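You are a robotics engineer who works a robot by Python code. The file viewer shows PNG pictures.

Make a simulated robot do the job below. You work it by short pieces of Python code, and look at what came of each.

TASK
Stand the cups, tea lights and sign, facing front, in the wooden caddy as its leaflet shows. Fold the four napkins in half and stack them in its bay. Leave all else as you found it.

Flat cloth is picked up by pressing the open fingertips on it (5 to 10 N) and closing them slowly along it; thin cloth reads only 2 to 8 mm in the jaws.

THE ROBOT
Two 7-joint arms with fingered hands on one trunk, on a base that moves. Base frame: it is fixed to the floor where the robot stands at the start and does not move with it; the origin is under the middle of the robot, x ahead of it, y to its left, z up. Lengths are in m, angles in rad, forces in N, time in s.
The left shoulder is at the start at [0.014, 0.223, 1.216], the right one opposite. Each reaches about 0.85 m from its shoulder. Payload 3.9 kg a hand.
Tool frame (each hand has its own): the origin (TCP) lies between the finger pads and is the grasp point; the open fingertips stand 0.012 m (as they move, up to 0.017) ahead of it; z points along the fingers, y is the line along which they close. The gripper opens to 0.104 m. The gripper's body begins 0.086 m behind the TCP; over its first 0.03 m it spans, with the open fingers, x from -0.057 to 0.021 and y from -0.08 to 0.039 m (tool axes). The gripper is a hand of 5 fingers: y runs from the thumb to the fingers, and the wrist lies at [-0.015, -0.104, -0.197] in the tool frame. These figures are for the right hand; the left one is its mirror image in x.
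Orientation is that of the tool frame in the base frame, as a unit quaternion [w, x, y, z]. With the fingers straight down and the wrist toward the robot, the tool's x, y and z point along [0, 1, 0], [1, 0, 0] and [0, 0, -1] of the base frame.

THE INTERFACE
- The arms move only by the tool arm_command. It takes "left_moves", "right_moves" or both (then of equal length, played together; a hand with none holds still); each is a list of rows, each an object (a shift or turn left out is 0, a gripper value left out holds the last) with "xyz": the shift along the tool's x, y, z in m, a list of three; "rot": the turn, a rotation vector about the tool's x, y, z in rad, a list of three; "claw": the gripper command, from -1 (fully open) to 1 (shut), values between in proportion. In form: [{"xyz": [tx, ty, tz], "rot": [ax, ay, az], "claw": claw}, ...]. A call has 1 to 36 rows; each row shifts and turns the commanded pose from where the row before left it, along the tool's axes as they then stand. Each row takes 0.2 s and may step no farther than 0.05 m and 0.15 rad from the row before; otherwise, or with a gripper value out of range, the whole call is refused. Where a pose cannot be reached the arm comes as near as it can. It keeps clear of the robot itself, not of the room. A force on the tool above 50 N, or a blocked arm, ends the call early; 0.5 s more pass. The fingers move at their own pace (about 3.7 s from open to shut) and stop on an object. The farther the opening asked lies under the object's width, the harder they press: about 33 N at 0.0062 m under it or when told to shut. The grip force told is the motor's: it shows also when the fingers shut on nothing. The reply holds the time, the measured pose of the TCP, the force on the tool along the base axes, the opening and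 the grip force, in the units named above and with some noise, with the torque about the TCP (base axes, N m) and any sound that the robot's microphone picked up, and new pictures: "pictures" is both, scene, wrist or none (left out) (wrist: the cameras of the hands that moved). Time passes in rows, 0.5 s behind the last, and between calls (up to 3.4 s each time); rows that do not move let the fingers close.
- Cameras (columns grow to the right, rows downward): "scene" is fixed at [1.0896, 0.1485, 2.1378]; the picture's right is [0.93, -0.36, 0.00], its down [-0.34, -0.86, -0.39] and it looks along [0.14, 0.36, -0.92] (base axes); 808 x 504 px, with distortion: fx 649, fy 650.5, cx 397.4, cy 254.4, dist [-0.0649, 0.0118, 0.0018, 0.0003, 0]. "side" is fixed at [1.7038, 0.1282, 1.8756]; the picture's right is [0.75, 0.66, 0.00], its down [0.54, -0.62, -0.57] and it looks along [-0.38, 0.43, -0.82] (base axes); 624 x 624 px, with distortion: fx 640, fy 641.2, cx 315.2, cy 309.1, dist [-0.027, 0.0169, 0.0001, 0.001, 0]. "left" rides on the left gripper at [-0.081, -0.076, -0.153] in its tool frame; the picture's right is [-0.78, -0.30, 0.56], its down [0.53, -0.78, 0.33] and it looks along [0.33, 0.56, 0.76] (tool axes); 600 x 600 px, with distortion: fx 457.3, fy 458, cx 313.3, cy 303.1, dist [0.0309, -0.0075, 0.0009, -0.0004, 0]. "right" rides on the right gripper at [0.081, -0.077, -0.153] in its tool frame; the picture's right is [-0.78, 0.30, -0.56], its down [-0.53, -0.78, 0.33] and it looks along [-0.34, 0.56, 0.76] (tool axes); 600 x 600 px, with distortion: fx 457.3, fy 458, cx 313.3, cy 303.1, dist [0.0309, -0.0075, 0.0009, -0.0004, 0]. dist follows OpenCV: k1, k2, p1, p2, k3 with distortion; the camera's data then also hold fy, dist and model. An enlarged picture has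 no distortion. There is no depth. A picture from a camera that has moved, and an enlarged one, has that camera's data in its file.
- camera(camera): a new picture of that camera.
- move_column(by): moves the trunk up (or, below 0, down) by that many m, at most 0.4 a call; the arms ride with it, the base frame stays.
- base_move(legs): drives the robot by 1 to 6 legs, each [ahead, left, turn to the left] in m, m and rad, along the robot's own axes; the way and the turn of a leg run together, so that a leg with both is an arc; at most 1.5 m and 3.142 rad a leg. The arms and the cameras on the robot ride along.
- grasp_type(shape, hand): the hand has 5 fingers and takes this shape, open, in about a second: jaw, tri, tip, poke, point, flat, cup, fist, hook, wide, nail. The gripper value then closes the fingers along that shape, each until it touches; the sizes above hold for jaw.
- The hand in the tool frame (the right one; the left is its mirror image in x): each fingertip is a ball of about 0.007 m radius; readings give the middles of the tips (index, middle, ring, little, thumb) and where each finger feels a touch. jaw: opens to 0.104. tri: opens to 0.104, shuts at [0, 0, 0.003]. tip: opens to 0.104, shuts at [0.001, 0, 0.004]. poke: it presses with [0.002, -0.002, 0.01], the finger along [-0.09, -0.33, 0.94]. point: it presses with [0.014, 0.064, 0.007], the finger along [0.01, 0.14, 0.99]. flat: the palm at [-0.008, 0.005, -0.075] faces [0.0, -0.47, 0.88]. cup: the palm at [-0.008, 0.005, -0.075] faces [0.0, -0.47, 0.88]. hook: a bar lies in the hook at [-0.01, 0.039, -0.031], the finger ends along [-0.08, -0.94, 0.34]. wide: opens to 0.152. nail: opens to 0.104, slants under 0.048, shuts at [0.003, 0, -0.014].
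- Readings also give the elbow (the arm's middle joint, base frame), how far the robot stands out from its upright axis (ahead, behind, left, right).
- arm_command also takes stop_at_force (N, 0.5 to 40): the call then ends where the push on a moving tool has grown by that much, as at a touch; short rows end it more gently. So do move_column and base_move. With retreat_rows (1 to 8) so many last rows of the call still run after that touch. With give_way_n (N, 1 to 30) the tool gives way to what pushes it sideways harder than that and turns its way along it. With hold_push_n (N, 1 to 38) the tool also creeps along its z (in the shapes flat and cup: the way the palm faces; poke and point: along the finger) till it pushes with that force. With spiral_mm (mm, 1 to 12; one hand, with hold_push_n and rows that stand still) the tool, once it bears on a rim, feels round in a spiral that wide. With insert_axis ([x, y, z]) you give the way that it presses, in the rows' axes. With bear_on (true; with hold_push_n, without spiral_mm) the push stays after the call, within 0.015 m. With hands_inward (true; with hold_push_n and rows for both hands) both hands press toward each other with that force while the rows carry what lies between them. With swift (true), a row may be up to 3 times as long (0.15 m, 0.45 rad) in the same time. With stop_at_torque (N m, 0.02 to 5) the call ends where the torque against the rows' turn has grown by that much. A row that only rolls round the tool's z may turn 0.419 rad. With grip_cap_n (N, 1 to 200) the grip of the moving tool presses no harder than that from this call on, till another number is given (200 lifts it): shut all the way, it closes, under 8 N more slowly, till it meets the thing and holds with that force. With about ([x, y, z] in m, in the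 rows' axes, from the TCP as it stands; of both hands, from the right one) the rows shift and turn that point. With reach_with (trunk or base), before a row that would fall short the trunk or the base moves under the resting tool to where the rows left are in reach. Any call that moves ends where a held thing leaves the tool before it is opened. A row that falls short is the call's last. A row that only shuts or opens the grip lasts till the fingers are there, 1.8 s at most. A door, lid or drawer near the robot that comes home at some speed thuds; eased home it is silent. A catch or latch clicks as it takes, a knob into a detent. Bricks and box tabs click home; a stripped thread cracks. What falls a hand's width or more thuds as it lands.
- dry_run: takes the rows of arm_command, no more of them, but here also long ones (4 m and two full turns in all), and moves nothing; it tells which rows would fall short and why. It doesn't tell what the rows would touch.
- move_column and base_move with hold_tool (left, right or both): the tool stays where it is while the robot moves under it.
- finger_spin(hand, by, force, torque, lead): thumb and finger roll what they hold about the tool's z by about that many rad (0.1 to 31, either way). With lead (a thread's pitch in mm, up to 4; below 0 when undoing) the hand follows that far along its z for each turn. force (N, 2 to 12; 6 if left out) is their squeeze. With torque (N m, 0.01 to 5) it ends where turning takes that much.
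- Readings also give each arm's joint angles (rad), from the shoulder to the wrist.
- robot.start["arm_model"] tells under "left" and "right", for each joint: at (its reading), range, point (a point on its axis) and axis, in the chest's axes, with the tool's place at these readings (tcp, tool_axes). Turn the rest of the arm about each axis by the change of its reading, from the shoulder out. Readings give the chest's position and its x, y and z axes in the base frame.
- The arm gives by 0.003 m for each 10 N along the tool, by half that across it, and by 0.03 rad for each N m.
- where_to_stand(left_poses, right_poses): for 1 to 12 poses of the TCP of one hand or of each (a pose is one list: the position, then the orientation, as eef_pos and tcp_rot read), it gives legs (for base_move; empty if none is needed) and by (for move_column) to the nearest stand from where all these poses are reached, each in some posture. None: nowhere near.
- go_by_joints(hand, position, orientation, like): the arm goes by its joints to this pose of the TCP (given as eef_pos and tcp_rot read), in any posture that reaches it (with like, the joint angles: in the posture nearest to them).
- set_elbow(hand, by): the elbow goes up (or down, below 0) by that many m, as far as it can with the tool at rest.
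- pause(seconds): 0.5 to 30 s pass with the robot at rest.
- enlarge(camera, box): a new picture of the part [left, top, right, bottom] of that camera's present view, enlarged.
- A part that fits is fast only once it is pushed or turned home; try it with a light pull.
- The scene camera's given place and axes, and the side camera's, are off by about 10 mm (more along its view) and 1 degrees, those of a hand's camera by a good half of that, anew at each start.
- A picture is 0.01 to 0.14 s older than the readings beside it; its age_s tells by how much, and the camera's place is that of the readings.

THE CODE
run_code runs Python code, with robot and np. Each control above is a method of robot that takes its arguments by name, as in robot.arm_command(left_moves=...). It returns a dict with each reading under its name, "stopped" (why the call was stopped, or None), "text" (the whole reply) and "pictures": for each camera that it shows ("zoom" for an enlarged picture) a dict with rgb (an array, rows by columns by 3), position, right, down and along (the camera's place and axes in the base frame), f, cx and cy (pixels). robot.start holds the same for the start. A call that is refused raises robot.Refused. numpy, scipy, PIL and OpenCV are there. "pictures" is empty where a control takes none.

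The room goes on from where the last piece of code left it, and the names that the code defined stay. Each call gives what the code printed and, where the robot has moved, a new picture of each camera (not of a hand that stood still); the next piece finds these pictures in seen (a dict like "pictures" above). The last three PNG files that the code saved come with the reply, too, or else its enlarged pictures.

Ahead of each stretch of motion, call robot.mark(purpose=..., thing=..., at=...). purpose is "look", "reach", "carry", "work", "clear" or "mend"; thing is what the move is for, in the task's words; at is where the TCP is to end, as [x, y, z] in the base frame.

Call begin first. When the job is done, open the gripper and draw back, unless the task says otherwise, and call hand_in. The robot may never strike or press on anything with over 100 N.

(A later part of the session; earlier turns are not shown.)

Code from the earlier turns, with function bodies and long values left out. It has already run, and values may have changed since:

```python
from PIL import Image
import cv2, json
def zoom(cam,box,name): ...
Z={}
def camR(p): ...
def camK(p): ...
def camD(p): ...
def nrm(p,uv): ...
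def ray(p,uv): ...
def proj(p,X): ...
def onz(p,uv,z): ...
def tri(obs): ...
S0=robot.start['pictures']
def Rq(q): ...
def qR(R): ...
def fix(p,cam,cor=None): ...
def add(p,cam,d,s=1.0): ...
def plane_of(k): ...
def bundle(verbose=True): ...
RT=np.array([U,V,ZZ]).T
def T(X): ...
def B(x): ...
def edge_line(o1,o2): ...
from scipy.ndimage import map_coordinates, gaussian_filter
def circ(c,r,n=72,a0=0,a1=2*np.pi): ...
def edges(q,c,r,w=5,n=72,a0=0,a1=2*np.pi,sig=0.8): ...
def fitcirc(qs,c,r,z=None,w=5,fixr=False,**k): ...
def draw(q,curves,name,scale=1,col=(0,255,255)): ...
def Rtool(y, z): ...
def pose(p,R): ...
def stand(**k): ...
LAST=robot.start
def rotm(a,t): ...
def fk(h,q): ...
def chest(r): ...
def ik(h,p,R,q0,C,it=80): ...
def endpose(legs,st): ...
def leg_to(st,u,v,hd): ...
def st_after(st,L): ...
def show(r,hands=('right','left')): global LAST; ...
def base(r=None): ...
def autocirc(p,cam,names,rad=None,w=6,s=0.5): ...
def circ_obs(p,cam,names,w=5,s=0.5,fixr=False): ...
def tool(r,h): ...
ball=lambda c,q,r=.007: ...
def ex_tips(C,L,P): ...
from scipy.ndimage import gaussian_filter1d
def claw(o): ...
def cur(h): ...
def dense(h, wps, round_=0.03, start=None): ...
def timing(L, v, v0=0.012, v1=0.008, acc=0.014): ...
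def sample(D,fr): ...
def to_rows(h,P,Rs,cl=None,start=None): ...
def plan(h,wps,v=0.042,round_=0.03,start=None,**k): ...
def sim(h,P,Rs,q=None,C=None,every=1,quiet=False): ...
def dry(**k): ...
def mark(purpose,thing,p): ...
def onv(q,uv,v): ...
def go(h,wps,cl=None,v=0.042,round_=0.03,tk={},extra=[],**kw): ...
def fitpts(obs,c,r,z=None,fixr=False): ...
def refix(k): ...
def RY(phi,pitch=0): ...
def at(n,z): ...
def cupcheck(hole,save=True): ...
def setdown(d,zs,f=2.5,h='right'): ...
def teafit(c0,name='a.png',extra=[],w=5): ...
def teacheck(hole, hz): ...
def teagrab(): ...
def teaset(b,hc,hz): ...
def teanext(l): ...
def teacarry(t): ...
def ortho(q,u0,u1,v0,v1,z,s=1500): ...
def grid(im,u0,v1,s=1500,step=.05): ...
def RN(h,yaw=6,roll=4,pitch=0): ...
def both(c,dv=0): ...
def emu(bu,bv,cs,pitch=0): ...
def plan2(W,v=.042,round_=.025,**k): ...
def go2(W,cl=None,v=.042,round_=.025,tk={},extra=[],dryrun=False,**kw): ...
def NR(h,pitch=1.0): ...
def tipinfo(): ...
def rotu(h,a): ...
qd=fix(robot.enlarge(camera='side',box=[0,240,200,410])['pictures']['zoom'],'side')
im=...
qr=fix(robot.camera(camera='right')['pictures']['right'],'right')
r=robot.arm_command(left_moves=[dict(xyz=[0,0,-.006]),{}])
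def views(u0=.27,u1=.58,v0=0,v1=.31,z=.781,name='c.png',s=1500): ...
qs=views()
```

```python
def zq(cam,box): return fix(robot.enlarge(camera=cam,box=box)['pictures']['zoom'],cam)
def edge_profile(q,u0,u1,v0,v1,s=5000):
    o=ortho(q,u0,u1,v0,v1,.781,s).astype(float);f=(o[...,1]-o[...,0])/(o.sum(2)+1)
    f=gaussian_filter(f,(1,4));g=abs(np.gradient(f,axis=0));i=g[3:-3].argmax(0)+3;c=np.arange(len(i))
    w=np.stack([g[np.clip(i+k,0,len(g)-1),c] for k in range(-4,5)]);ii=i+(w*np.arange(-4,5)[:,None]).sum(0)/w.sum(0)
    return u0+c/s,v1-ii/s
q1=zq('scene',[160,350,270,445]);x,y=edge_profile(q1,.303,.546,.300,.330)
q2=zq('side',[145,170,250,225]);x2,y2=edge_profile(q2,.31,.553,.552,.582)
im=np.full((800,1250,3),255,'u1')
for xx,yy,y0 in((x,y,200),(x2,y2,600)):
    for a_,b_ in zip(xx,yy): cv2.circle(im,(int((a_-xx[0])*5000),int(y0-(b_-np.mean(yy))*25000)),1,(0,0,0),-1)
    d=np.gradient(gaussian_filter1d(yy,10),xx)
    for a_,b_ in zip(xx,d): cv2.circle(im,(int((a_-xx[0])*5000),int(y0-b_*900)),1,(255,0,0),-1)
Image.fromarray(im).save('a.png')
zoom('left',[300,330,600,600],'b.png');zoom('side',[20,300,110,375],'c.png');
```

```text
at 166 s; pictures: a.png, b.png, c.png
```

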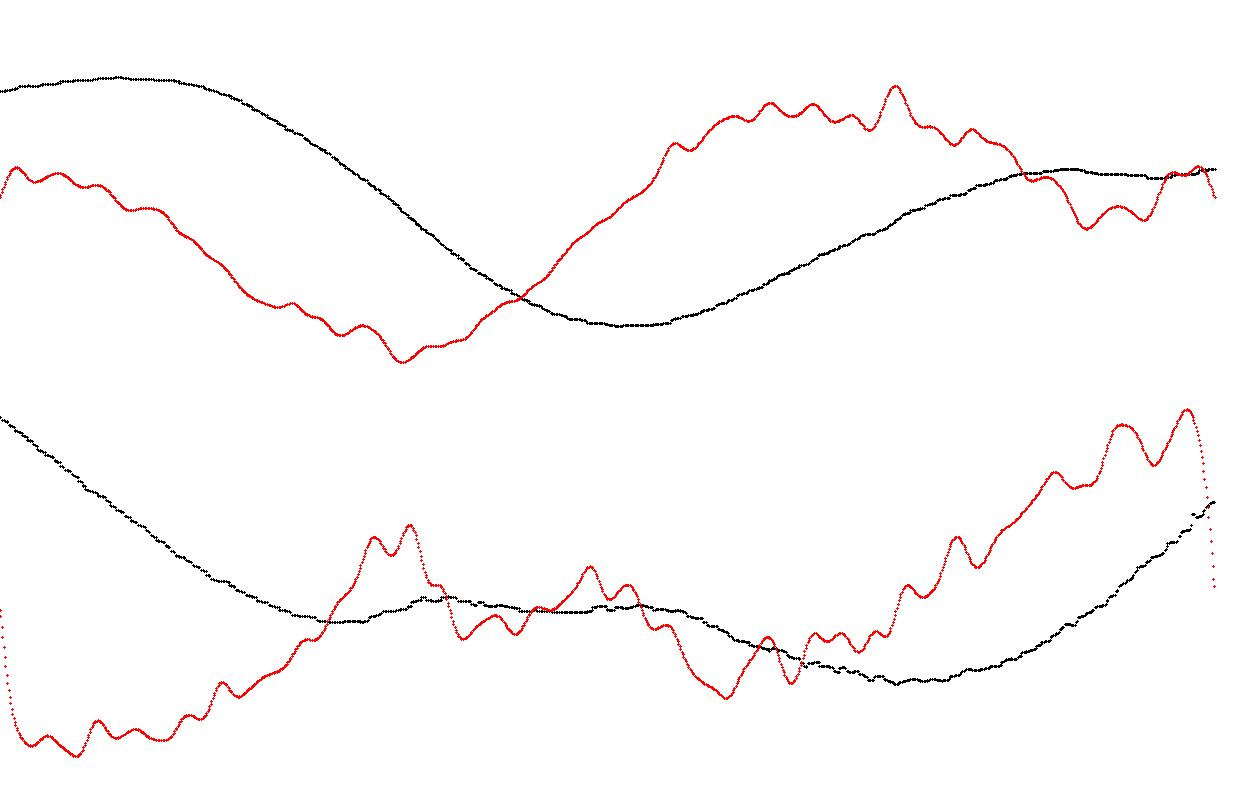

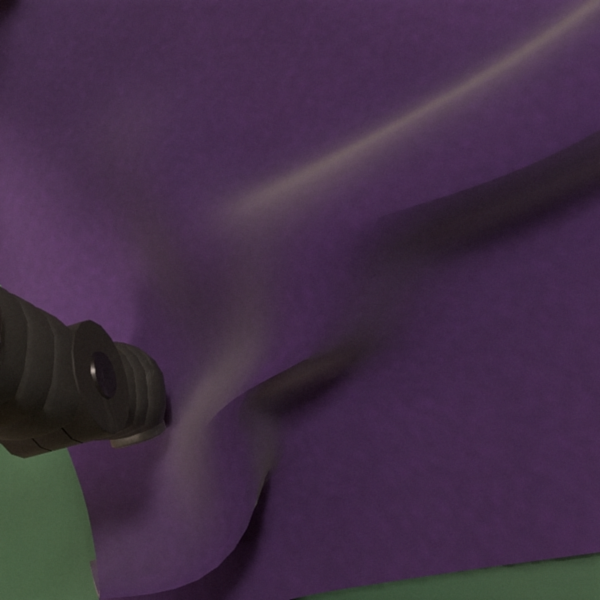

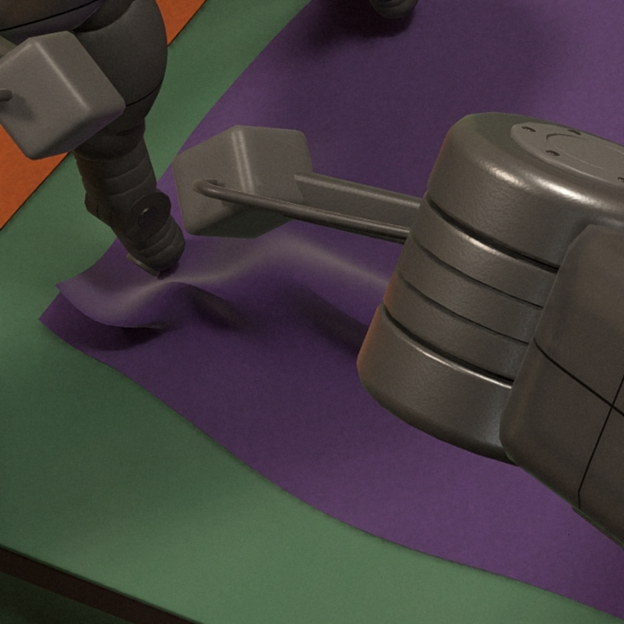

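```python
mark('mend','purple napkin',[.515,.0,.80])
def tipsat(h,R,o,tip):  # TCP for the middle fingertip's centre at tip
    s=1 if h=='right' else -1
    return np.array(tip)-RT.T@R@np.array([-s*.011,o/2+.007,.004])
RM={h:RN(h,10,6,-8) for h in('left','right')}
tp={'left':[.346,.076,.792],'right':[.524,.067,.792]}
W={}
for h in RM:
    g=tipsat(h,RM[h],.075,tp[h]);p,R=cur(h);print(h,g)
    W[h]=[(p+[0,0,.028],R),(g+[0,0,.025],RM[h]),(g,RM[h])]
go2(W,dryrun=True,round_=.012)
r=go2(W,claw(.075),v=.025,round_=.012,tk=dict(v0=.008,v1=.004,acc=.008));tipinfo()
```

```text
left [0.3482 0.0314 0.8032]
right [0.5218 0.0224 0.8032]
7 ['every row is in reach']
t 168.8 stopped None
right p [0.5213 0.0221 0.8032] y [-0.187  0.973 -0.137] z [-0.084 -0.155 -0.984] F [ 0.1 -0.1  0.1] open 0.0775 grip 0.1
left p [0.3485 0.0316 0.8032] y [ 0.187  0.973 -0.136] z [ 0.083 -0.154 -0.985] F [ 0.5 -0.4  0.7] open 0.0749 grip 0.1
{"left joints allow a turn about the tool's z of": [3.316, -2.618], "right joints allow a turn about the tool's z of": [1.92, -2.793]}
left [[0.3627, 0.0729, 0.7941], [0.3468, 0.0766, 0.7919], [0.3304, 0.0797, 0.7941], [0.34, -0.0127, 0.8061]] torque [0.03 0.08 0.02]
right [[0.507, 0.0632, 0.794], [0.5231, 0.0672, 0.7916], [0.5398, 0.0704, 0.7942], [0.5293, -0.0224, 0.8061]] torque [ 0.01  0.03 -0.02]
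at 169 s; pictures: scene, right, left, side
```

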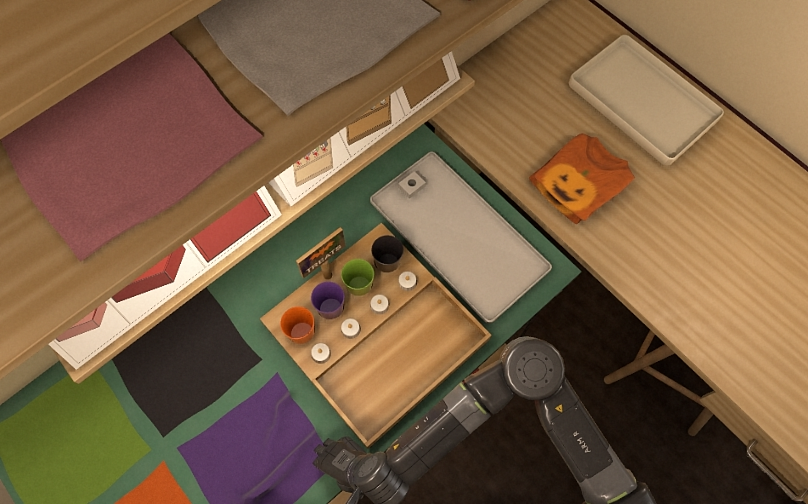

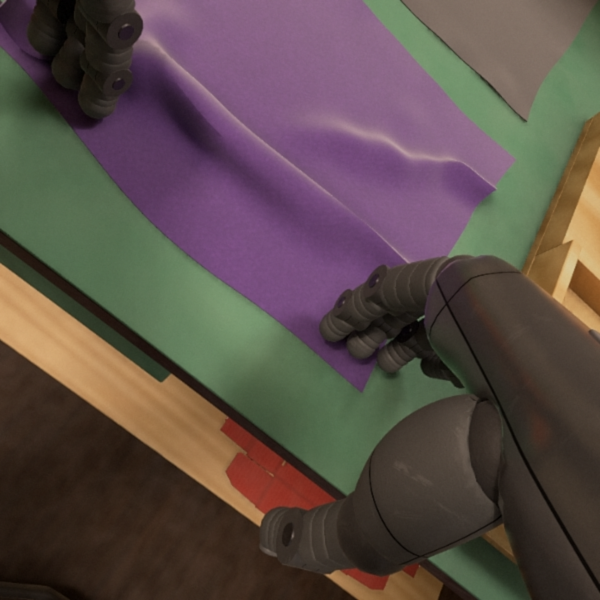

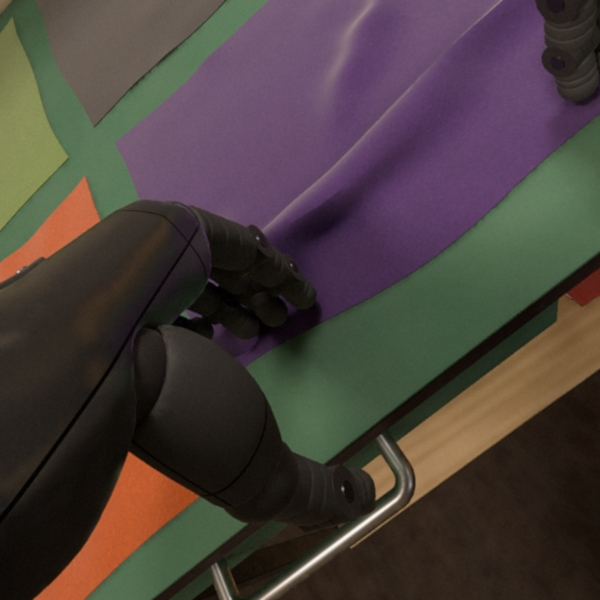

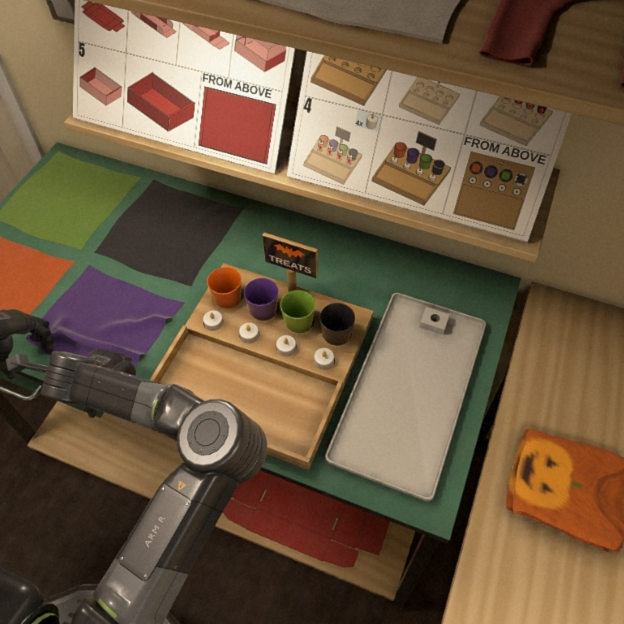

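```python
mv={}
for h,d in(('left',.043),('right',.031)):
    p,R=cur(h);fr=timing(.043,.007,v0=.003,v1=.003,acc=.002)
    P=[p+[0,0,-.003],p+[0,0,-.004],p+[0,0,-.004]]+[p+[0,-d*f,-.004] for f in fr]
    mv[h+'_moves']=to_rows(h,P,[R]*len(P))
r=robot.arm_command(**mv,hold_push_n=4);show(r);tipinfo()
qs=views()
```

```text
t 171.5 stopped None
right p [ 0.5216 -0.0086  0.7998] y [-0.187  0.973 -0.132] z [-0.084 -0.149 -0.985] F [0.3 1.6 3.2] open 0.0771 grip 0.1
left p [ 0.3483 -0.0114  0.7992] y [ 0.187  0.972 -0.14 ] z [ 0.076 -0.156 -0.985] F [0.3 0.4 2.1] open 0.0745 grip 0.2
{"left joints allow a turn about the tool's z of": [3.665, -2.269], "right joints allow a turn about the tool's z of": [2.094, -3.84]}
left [[0.3624, 0.0299, 0.7899], [0.3458, 0.0333, 0.7888], [0.3302, 0.0367, 0.7901], [0.3397, -0.0557, 0.8022]] torque [0.06 0.06 0.01]
right [[0.5072, 0.0325, 0.7908], [0.5238, 0.0337, 0.789], [0.54, 0.0397, 0.7911], [0.5295, -0.0531, 0.8024]] torque [ 0.17 -0.03 -0.04]
at 172 s; pictures: scene, right, left, side, c.png
```

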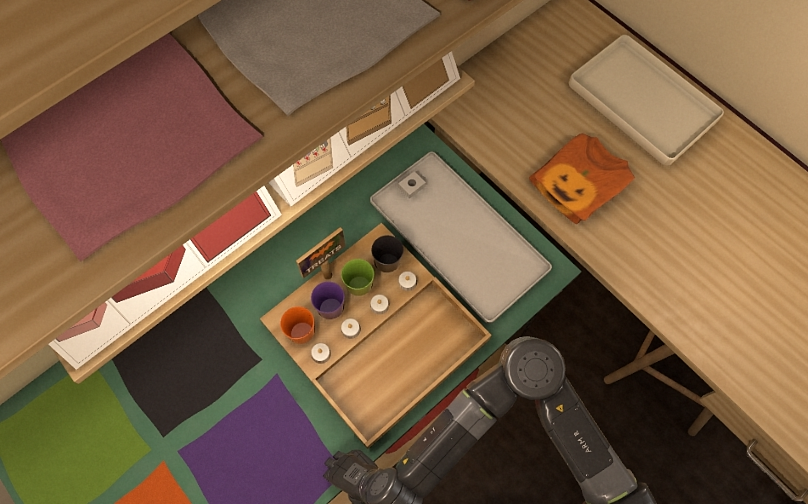

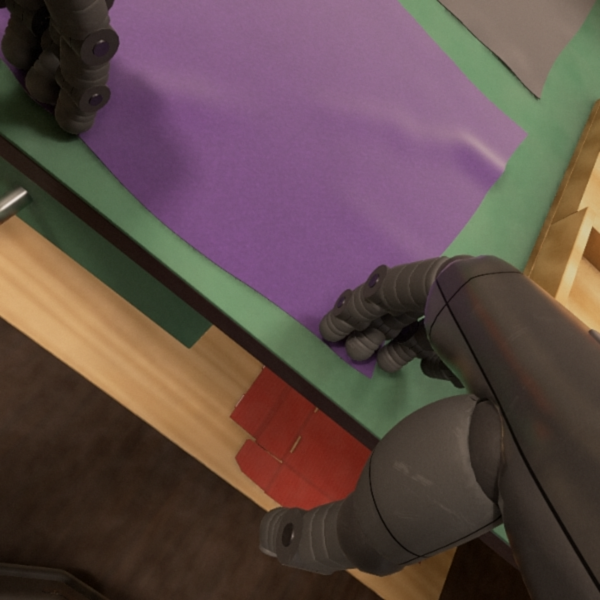

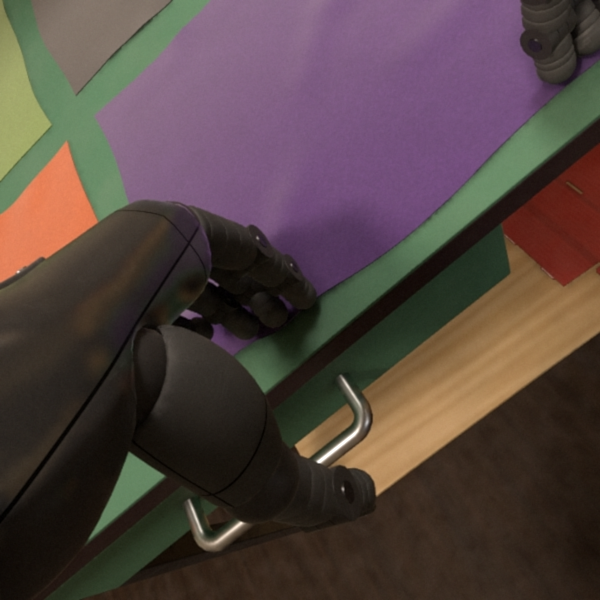

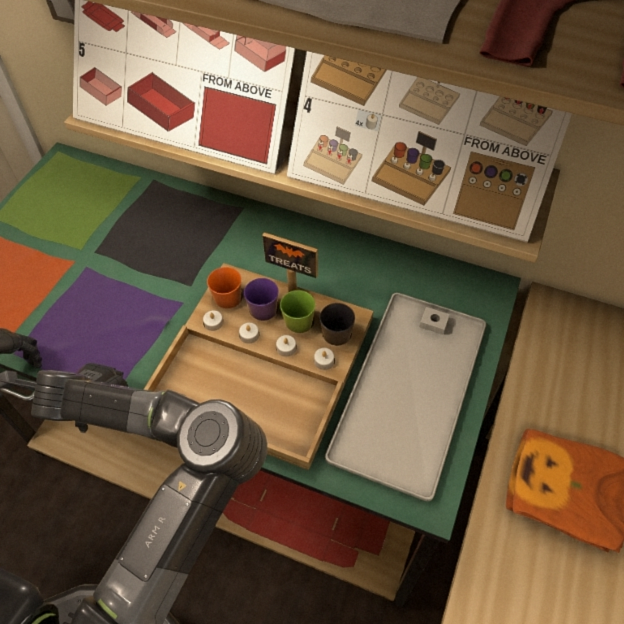

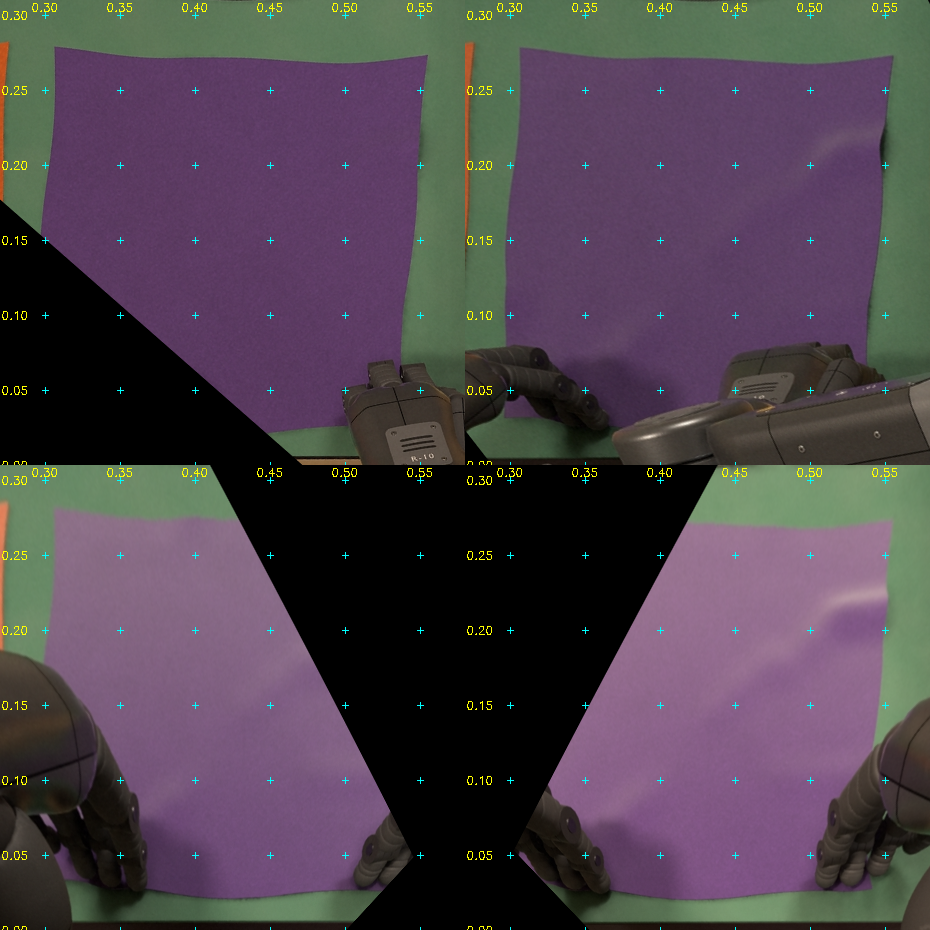

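```python
G={'left':np.array([.324,.1545,0]),'right':np.array([.518,.150,0])}
def NR(h,pitch=1.3): return RN(h,7,3,pitch)
mark('reach','purple napkin',G['right']+[0,0,.792])
W={h:[(cur(h)[0]+[0,0,.015],cur(h)[1]),(G[h]+[0,-.01,.815],NR(h)),(G[h]+[0,0,.7955],NR(h))] for h in G}
go2(W,dryrun=True,round_=.01)
r=go2(W,claw(.078),v=.03,round_=.01,tk=dict(v0=.006,v1=.003,acc=.008));tipinfo()
tq0={h:RT.T@np.array(r[h+'_ft_torque']) for h in G};f0={h:RT.T@np.array(r[h+'_force']) for h in G}
mark('work','purple napkin',G['right']+[0,0,.792])
rows=[dict(xyz=[0,0,.001]),{},{},{},{}]
r=robot.arm_command(left_moves=rows,right_moves=rows,hold_push_n=5,grip_cap_n=8);show(r);tipinfo()
def cop():
    o={}
    for h in('left','right'):
        f=RT.T@np.array(LAST[h+'_force'])-f0[h];t=RT.T@np.array(LAST[h+'_ft_torque'])-tq0[h];o[h]=(t[0]-.011*f[1])/max(f[2],.5);print(h,'Fz',round(f[2],1),'cop',round(o[h],4))
    return o
cop()
```

```text
8 ['every row is in reach']
t 174.3 stopped None
right p [0.5181 0.1499 0.7933] y [-0.124  0.992  0.016] z [-0.051  0.009 -0.999] F [ 0.2 -0.2  0.1] open 0.0813 grip 15.7
left p [0.3238 0.1542 0.7952] y [0.118 0.993 0.02 ] z [ 0.058  0.013 -0.998] F [ 0.3 -0.3  0.6] open 0.0783 grip 0.0
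{"left joints allow a turn about the tool's z of": [2.094, -2.618], "right joints allow a turn about the tool's z of": [1.222, -1.745]}
left [[0.3356, 0.1995, 0.7921], [0.318, 0.2003, 0.7913], [0.3025, 0.2044, 0.7941], [0.3186, 0.1083, 0.7909]] torque [-0.01  0.08  0.03]
right [[0.5061, 0.194, 0.7903], [0.5232, 0.1966, 0.79], [0.5395, 0.2002, 0.7925], [0.5234, 0.1036, 0.7881]] torque [0.02 0.03 0.  ]
t 176.2 stopped None
right p [0.5178 0.15   0.7923] y [-0.122  0.992  0.022] z [-0.051  0.015 -0.999] F [ 1.2 -1.9  7.3] open 0.0787 grip 0.1
left p [0.3243 0.1541 0.7921] y [0.118 0.993 0.02 ] z [ 0.058  0.013 -0.998] F [ 0.3 -0.   5.6] open 0.0775 grip 0.2
{'left_mean force': [0.32, -0.27, 4.65], 'right_mean force': [1.07, -0.95, 5.77], "left joints allow a turn about the tool's z of": [2.094, -2.618], "right joints allow a turn about the tool's z of": [1.222, -1.745]}
left [[0.3361, 0.1994, 0.789], [0.3189, 0.2014, 0.7891], [0.303, 0.2043, 0.791], [0.3191, 0.1082, 0.7878]] torque [-0.22  0.11  0.03]
right [[0.5059, 0.1941, 0.7896], [0.523, 0.1968, 0.7893], [0.5394, 0.2, 0.7929], [0.5234, 0.1027, 0.7886]] torque [ 0.05 -0.04 -0.1 ]
left Fz 5.0 cop -0.0411
right Fz 7.2 cop 0.0069
at 176 s; pictures: scene, right, left, side
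```

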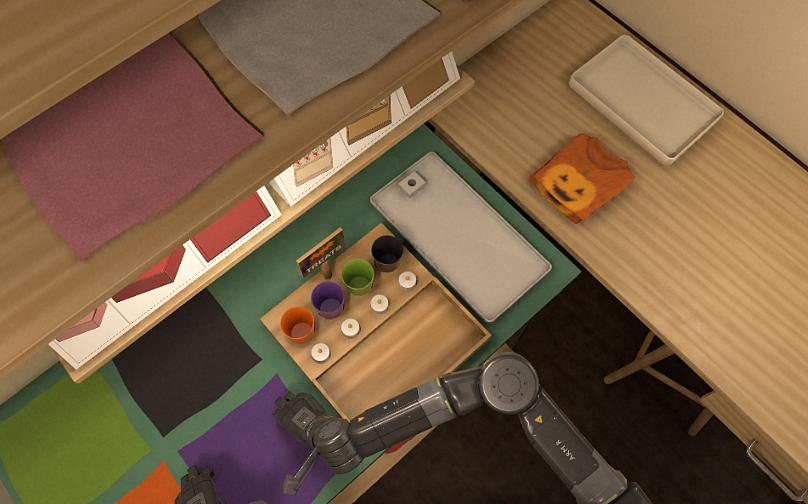

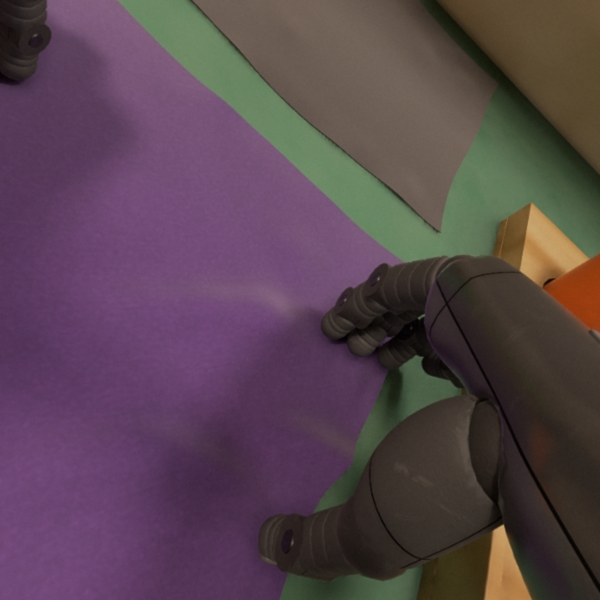

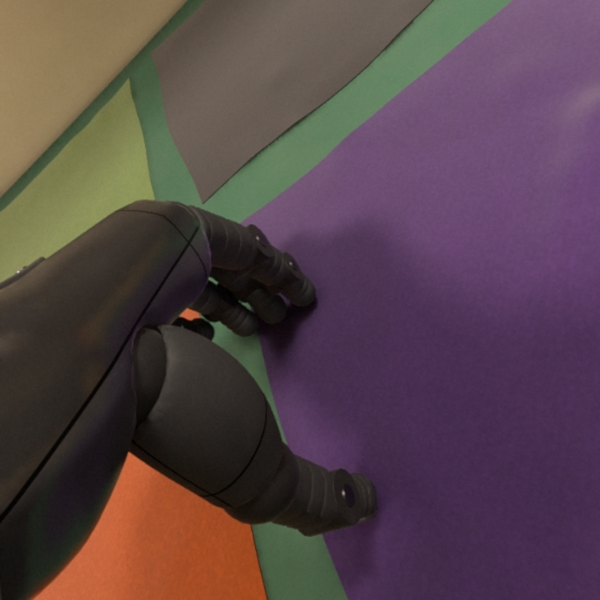

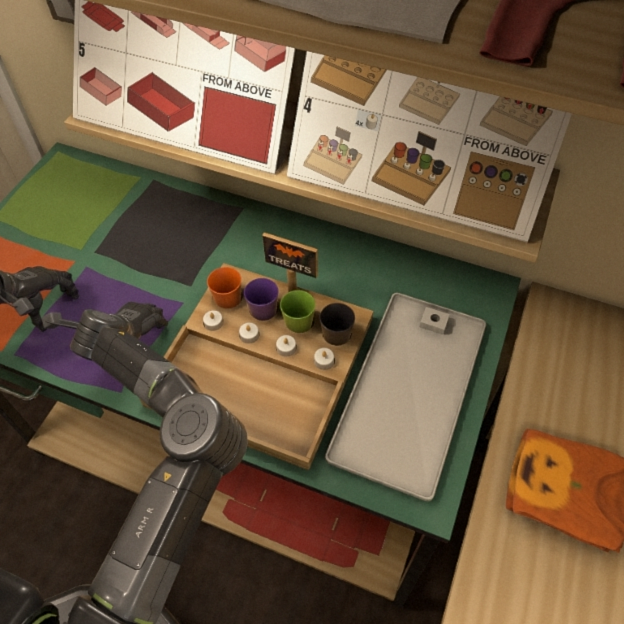

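```python
L=[dict(rot=rotu('left',-.015)),{},{},dict(claw=1),{},{},{},{},{},{},{},{},{},{}];Rr=[{}]+L[1:]
r=robot.arm_command(left_moves=L,right_moves=Rr,hold_push_n=5,grip_cap_n=8);show(r);tipinfo()
zoom('side',[0,240,200,410],'a.png');
```

```text
t 182.7 stopped None
right p [0.5175 0.1498 0.7918] y [-0.124  0.992  0.016] z [-0.051  0.009 -0.999] F [ 0.5 -1.5  4.7] open 0.0129 grip 8.2
left p [0.3245 0.1557 0.7925] y [0.12  0.993 0.018] z [ 0.054  0.012 -0.998] F [0.3 2.6 5.8] open 0.0084 grip 8.2
{'left_mean force': [-0.07, 0.77, 4.98], 'right_mean force': [0.49, -0.56, 4.85], "left joints allow a turn about the tool's z of": [1.92, -2.618], "right joints allow a turn about the tool's z of": [1.222, -1.745]}
left [[0.33, 0.1539, 0.7901], [0.3156, 0.1747, 0.7875], [0.2972, 0.1605, 0.7894], [0.3236, 0.142, 0.7907]] torque [ 0.13  0.06 -0.03]
right [[0.5127, 0.1479, 0.7896], [0.5261, 0.1686, 0.7887], [0.5444, 0.1576, 0.7908], [0.5194, 0.1332, 0.7894]] torque [ 0.02 -0.01 -0.03]
at 183 s; pictures: scene, right, left, side, a.png
```

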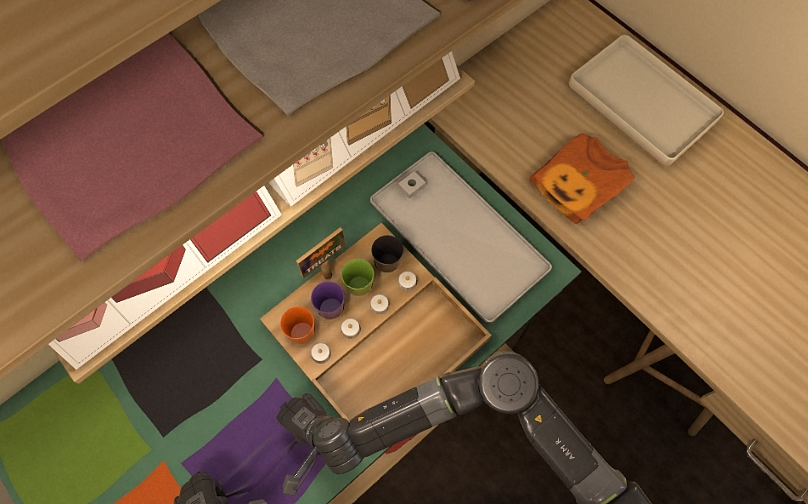

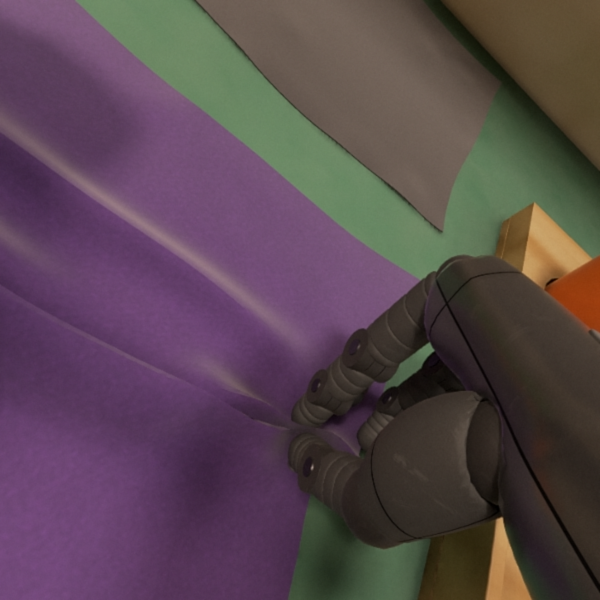

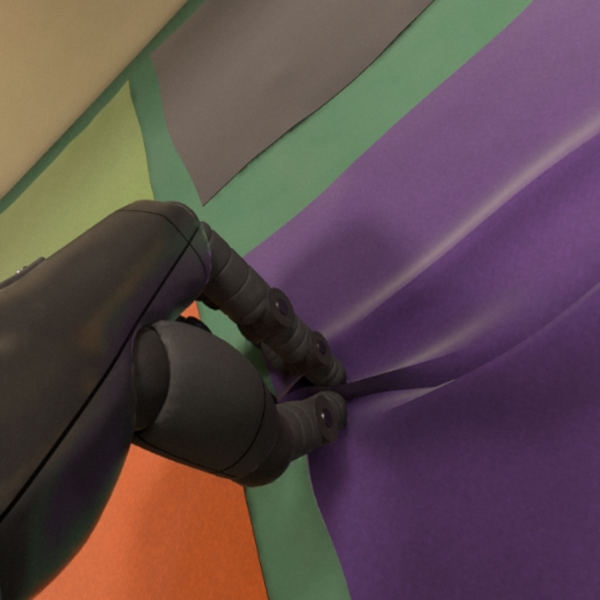

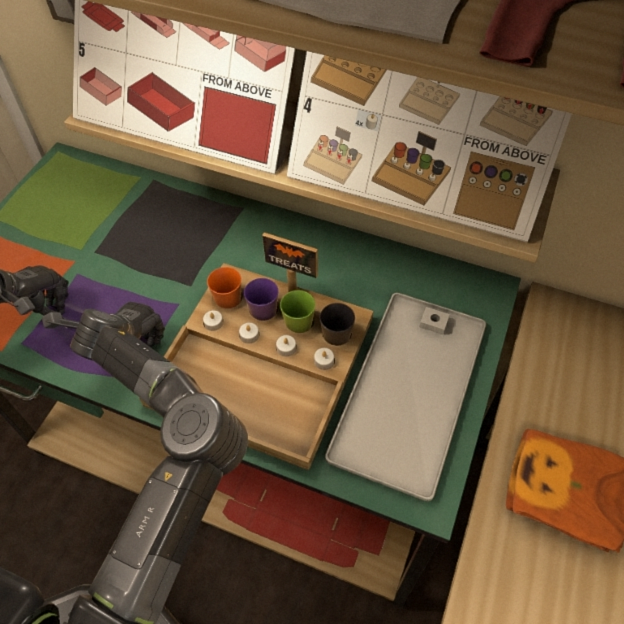

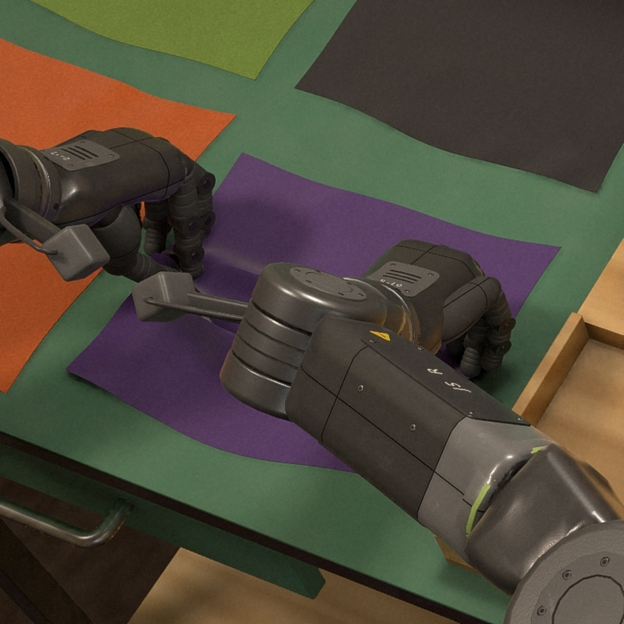

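```python
qs=views()
zoom('left',[250,260,520,480],'a.png');zoom('right',[160,300,420,520],'b.png');
```

```text
at 183 s; pictures: c.png, a.png, b.png
```

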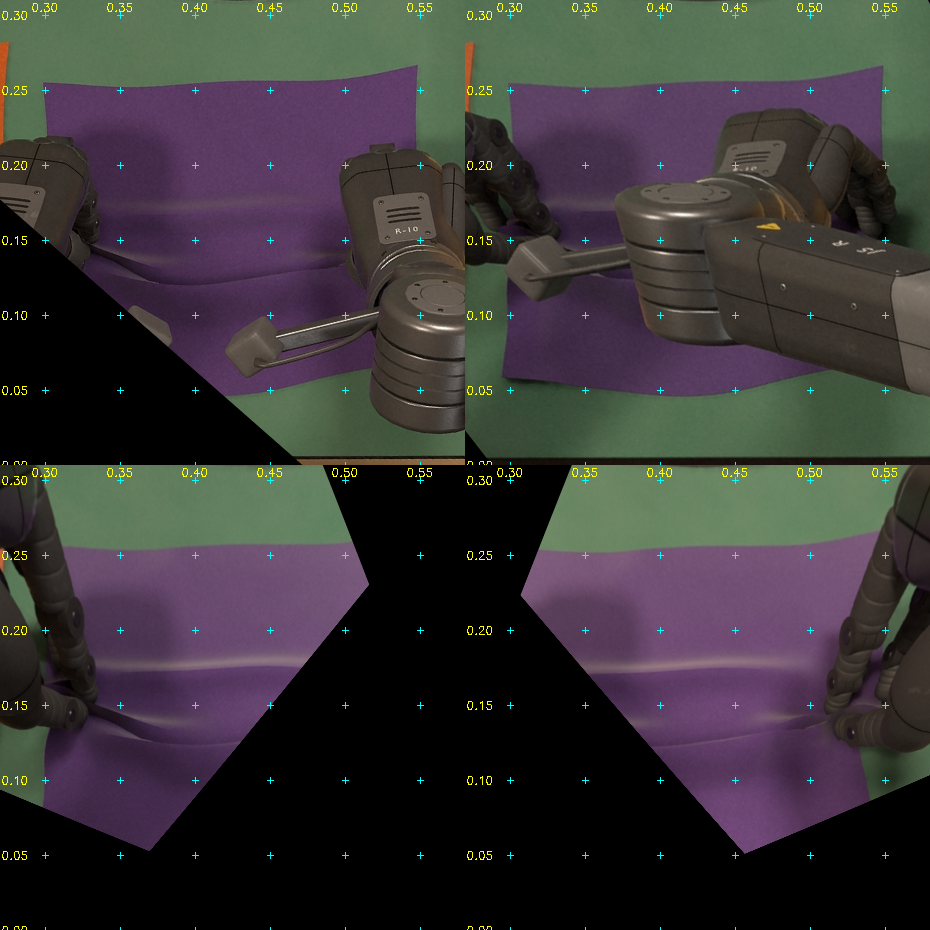

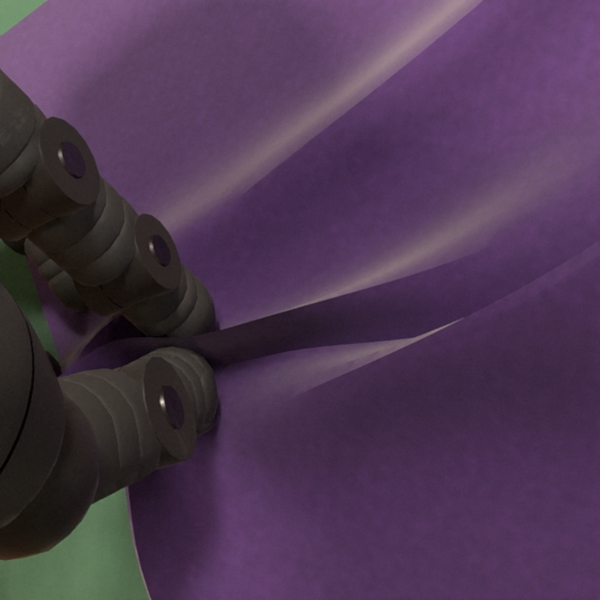

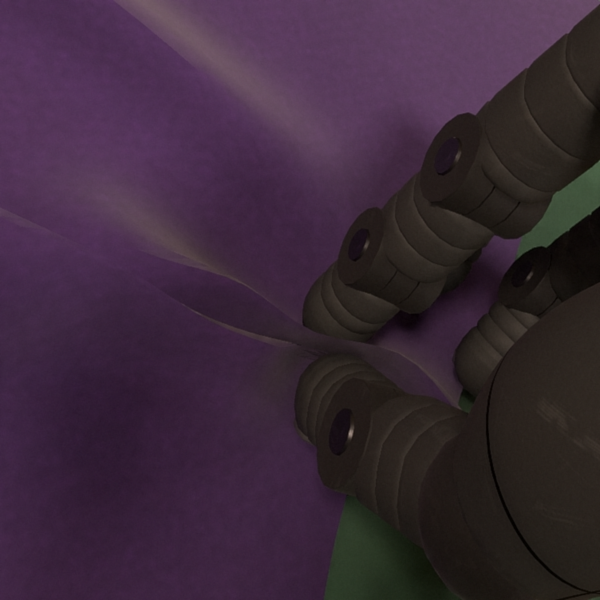

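```python
mark('carry','purple napkin',[.866,.165,.803])
def shift2(ds,R=None): return {h:[(cur(h)[0]+np.array(d),R[h] if R else cur(h)[1]) for d in ds] for h in('left','right')}
W=shift2([[0,0,.05],[0,-.03,.125]])
r=go2(W,v=.02,round_=.02,tk=dict(v0=.003,v1=.005,acc=.004),grip_cap_n=10);tipinfo()
zoom('side',[0,220,200,420],'a.png');zoom('scene',[150,350,380,504],'b.png');
```

```text
t 185.3 stopped None
right p [0.5177 0.1196 0.9148] y [-0.124  0.992  0.016] z [-0.051  0.009 -0.999] F [ 0.2  0.  -0.2] open 0.0076 grip 9.9
left p [0.3233 0.1256 0.9145] y [0.118 0.993 0.008] z [ 0.054  0.002 -0.999] F [ 0.1 -0.1  0.8] open 0.0049 grip 9.9
{"left joints allow a turn about the tool's z of": [2.094, -2.443], "right joints allow a turn about the tool's z of": [1.222, -1.92]}
left [[0.3304, 0.126, 0.9109], [0.3145, 0.1398, 0.9111], [0.2958, 0.1292, 0.9122], [0.3218, 0.1151, 0.9121]] torque [-0.04  0.04 -0.01]
right [[0.5127, 0.1192, 0.9117], [0.5272, 0.1351, 0.9114], [0.5455, 0.1242, 0.9137], [0.5193, 0.1061, 0.9121]] torque [0.   0.06 0.  ]
at 187 s; pictures: scene, right, left, side, a.png, b.png
```

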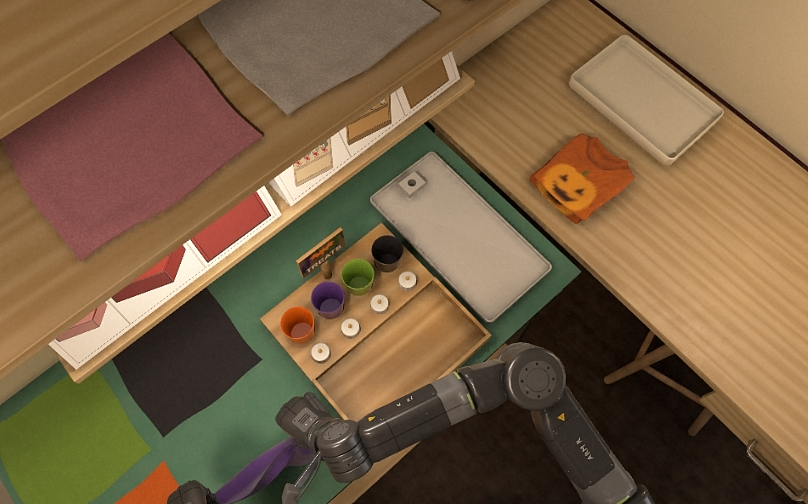

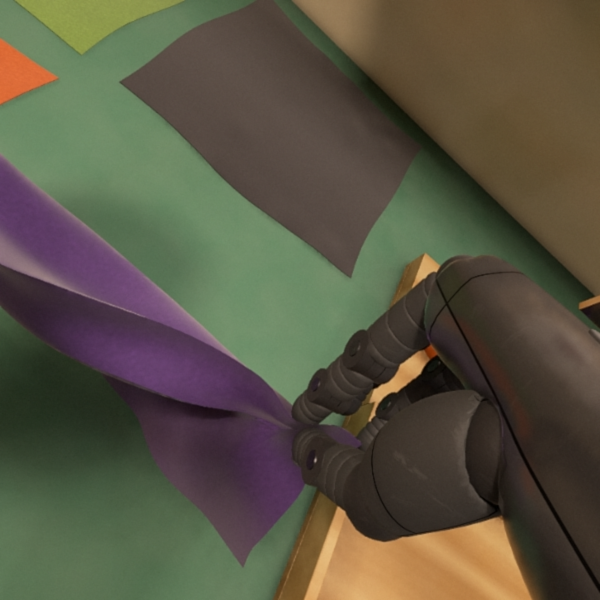

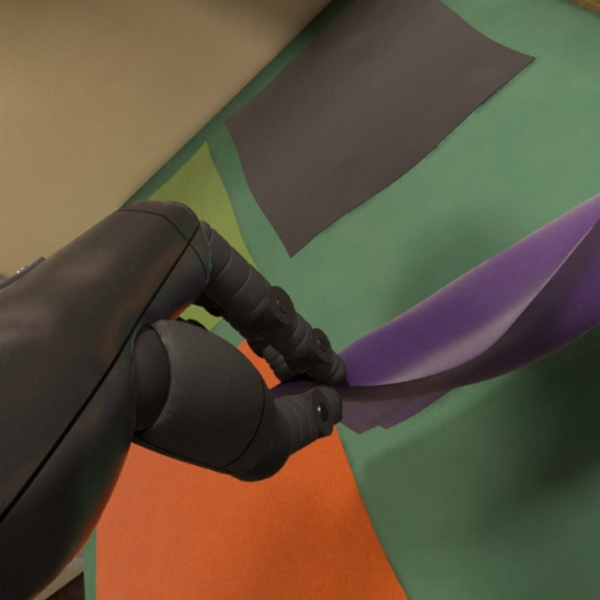

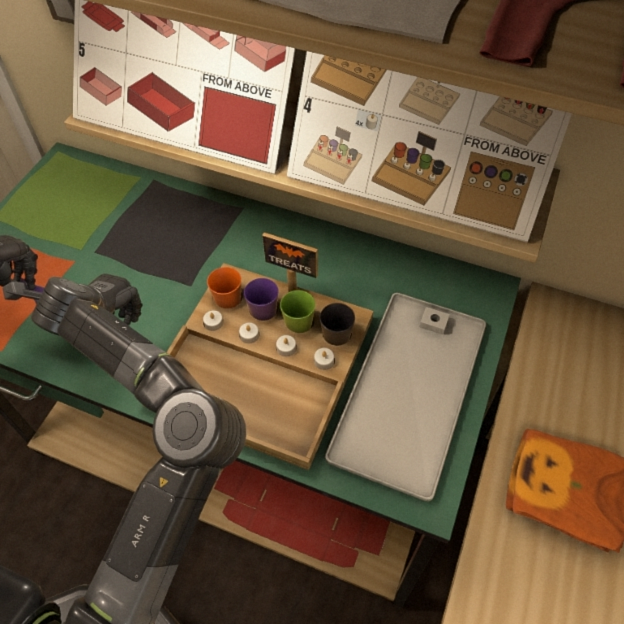

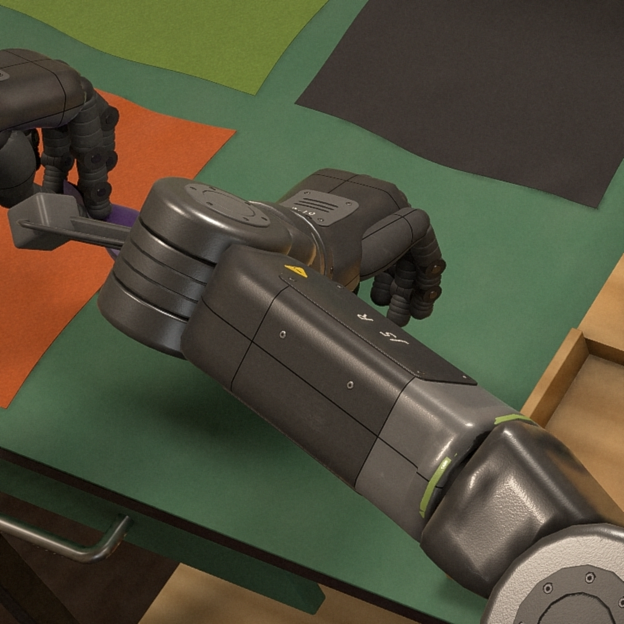

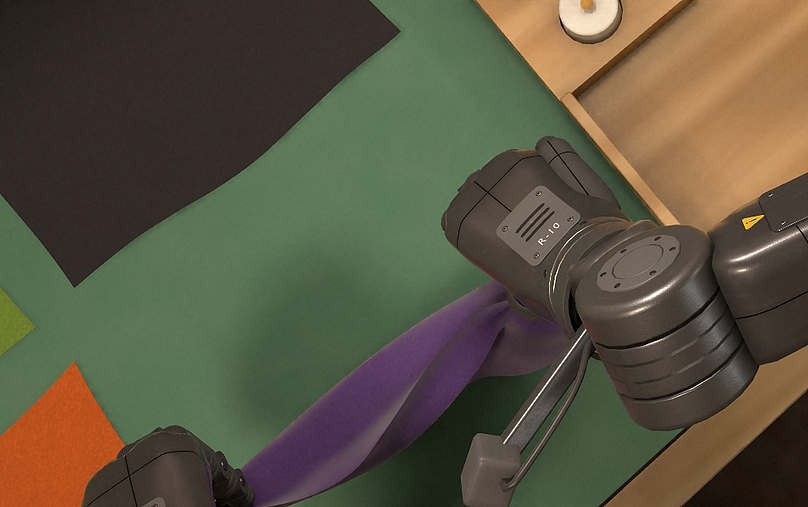

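```python
def at2(c,d=.100): return {'left':np.array(c)+[-d,0,0],'right':np.array(c)+[d,.001,0]}
def path2(cs,R=None,d=.100): return {h:[(at2(c,d)[h],(R[i][h] if isinstance(R,list) else R[h]) if R else cur(h)[1]) for i,c in enumerate(cs)] for h in('left','right')}
RL={h:NR(h,0) for h in('left','right')}
W=path2([[.55,.03,.935],[.74,-.025,.925],[.769,-.025,.885]],RL)
t=go2(W,dryrun=True,v=.035)
assert t==['every row is in reach']
r=go2(W,v=.035,round_=.025,tk=dict(v0=.006,v1=.004,acc=.006));print(r['left_joint angles'],r['right_joint angles'])
zoom('side',[90,340,330,560],'a.png');
```

```text
14 ['every row is in reach']
t 192.4 stopped None
right p [ 0.8685 -0.025   0.884 ] y [-0.123  0.992 -0.002] z [-0.051 -0.009 -0.999] F [ 0.   0.1 -0.1] open 0.0072 grip 9.5
left p [ 0.6681 -0.0251  0.8856] y [ 0.126  0.992 -0.002] z [ 0.053 -0.009 -0.999] F [ 0.3 -0.2  0.6] open 0.0049 grip 9.8
{"left joints allow a turn about the tool's z of": [4.014, -1.745], "right joints allow a turn about the tool's z of": [2.443, -3.665]}
[2.251, 0.188, -1.684, 1.986, 1.299, -1.4, 1.752] [2.283, 1.375, -1.742, 2.311, 1.382, -1.251, 0.88]
at 193 s; pictures: scene, right, left, side, a.png
```

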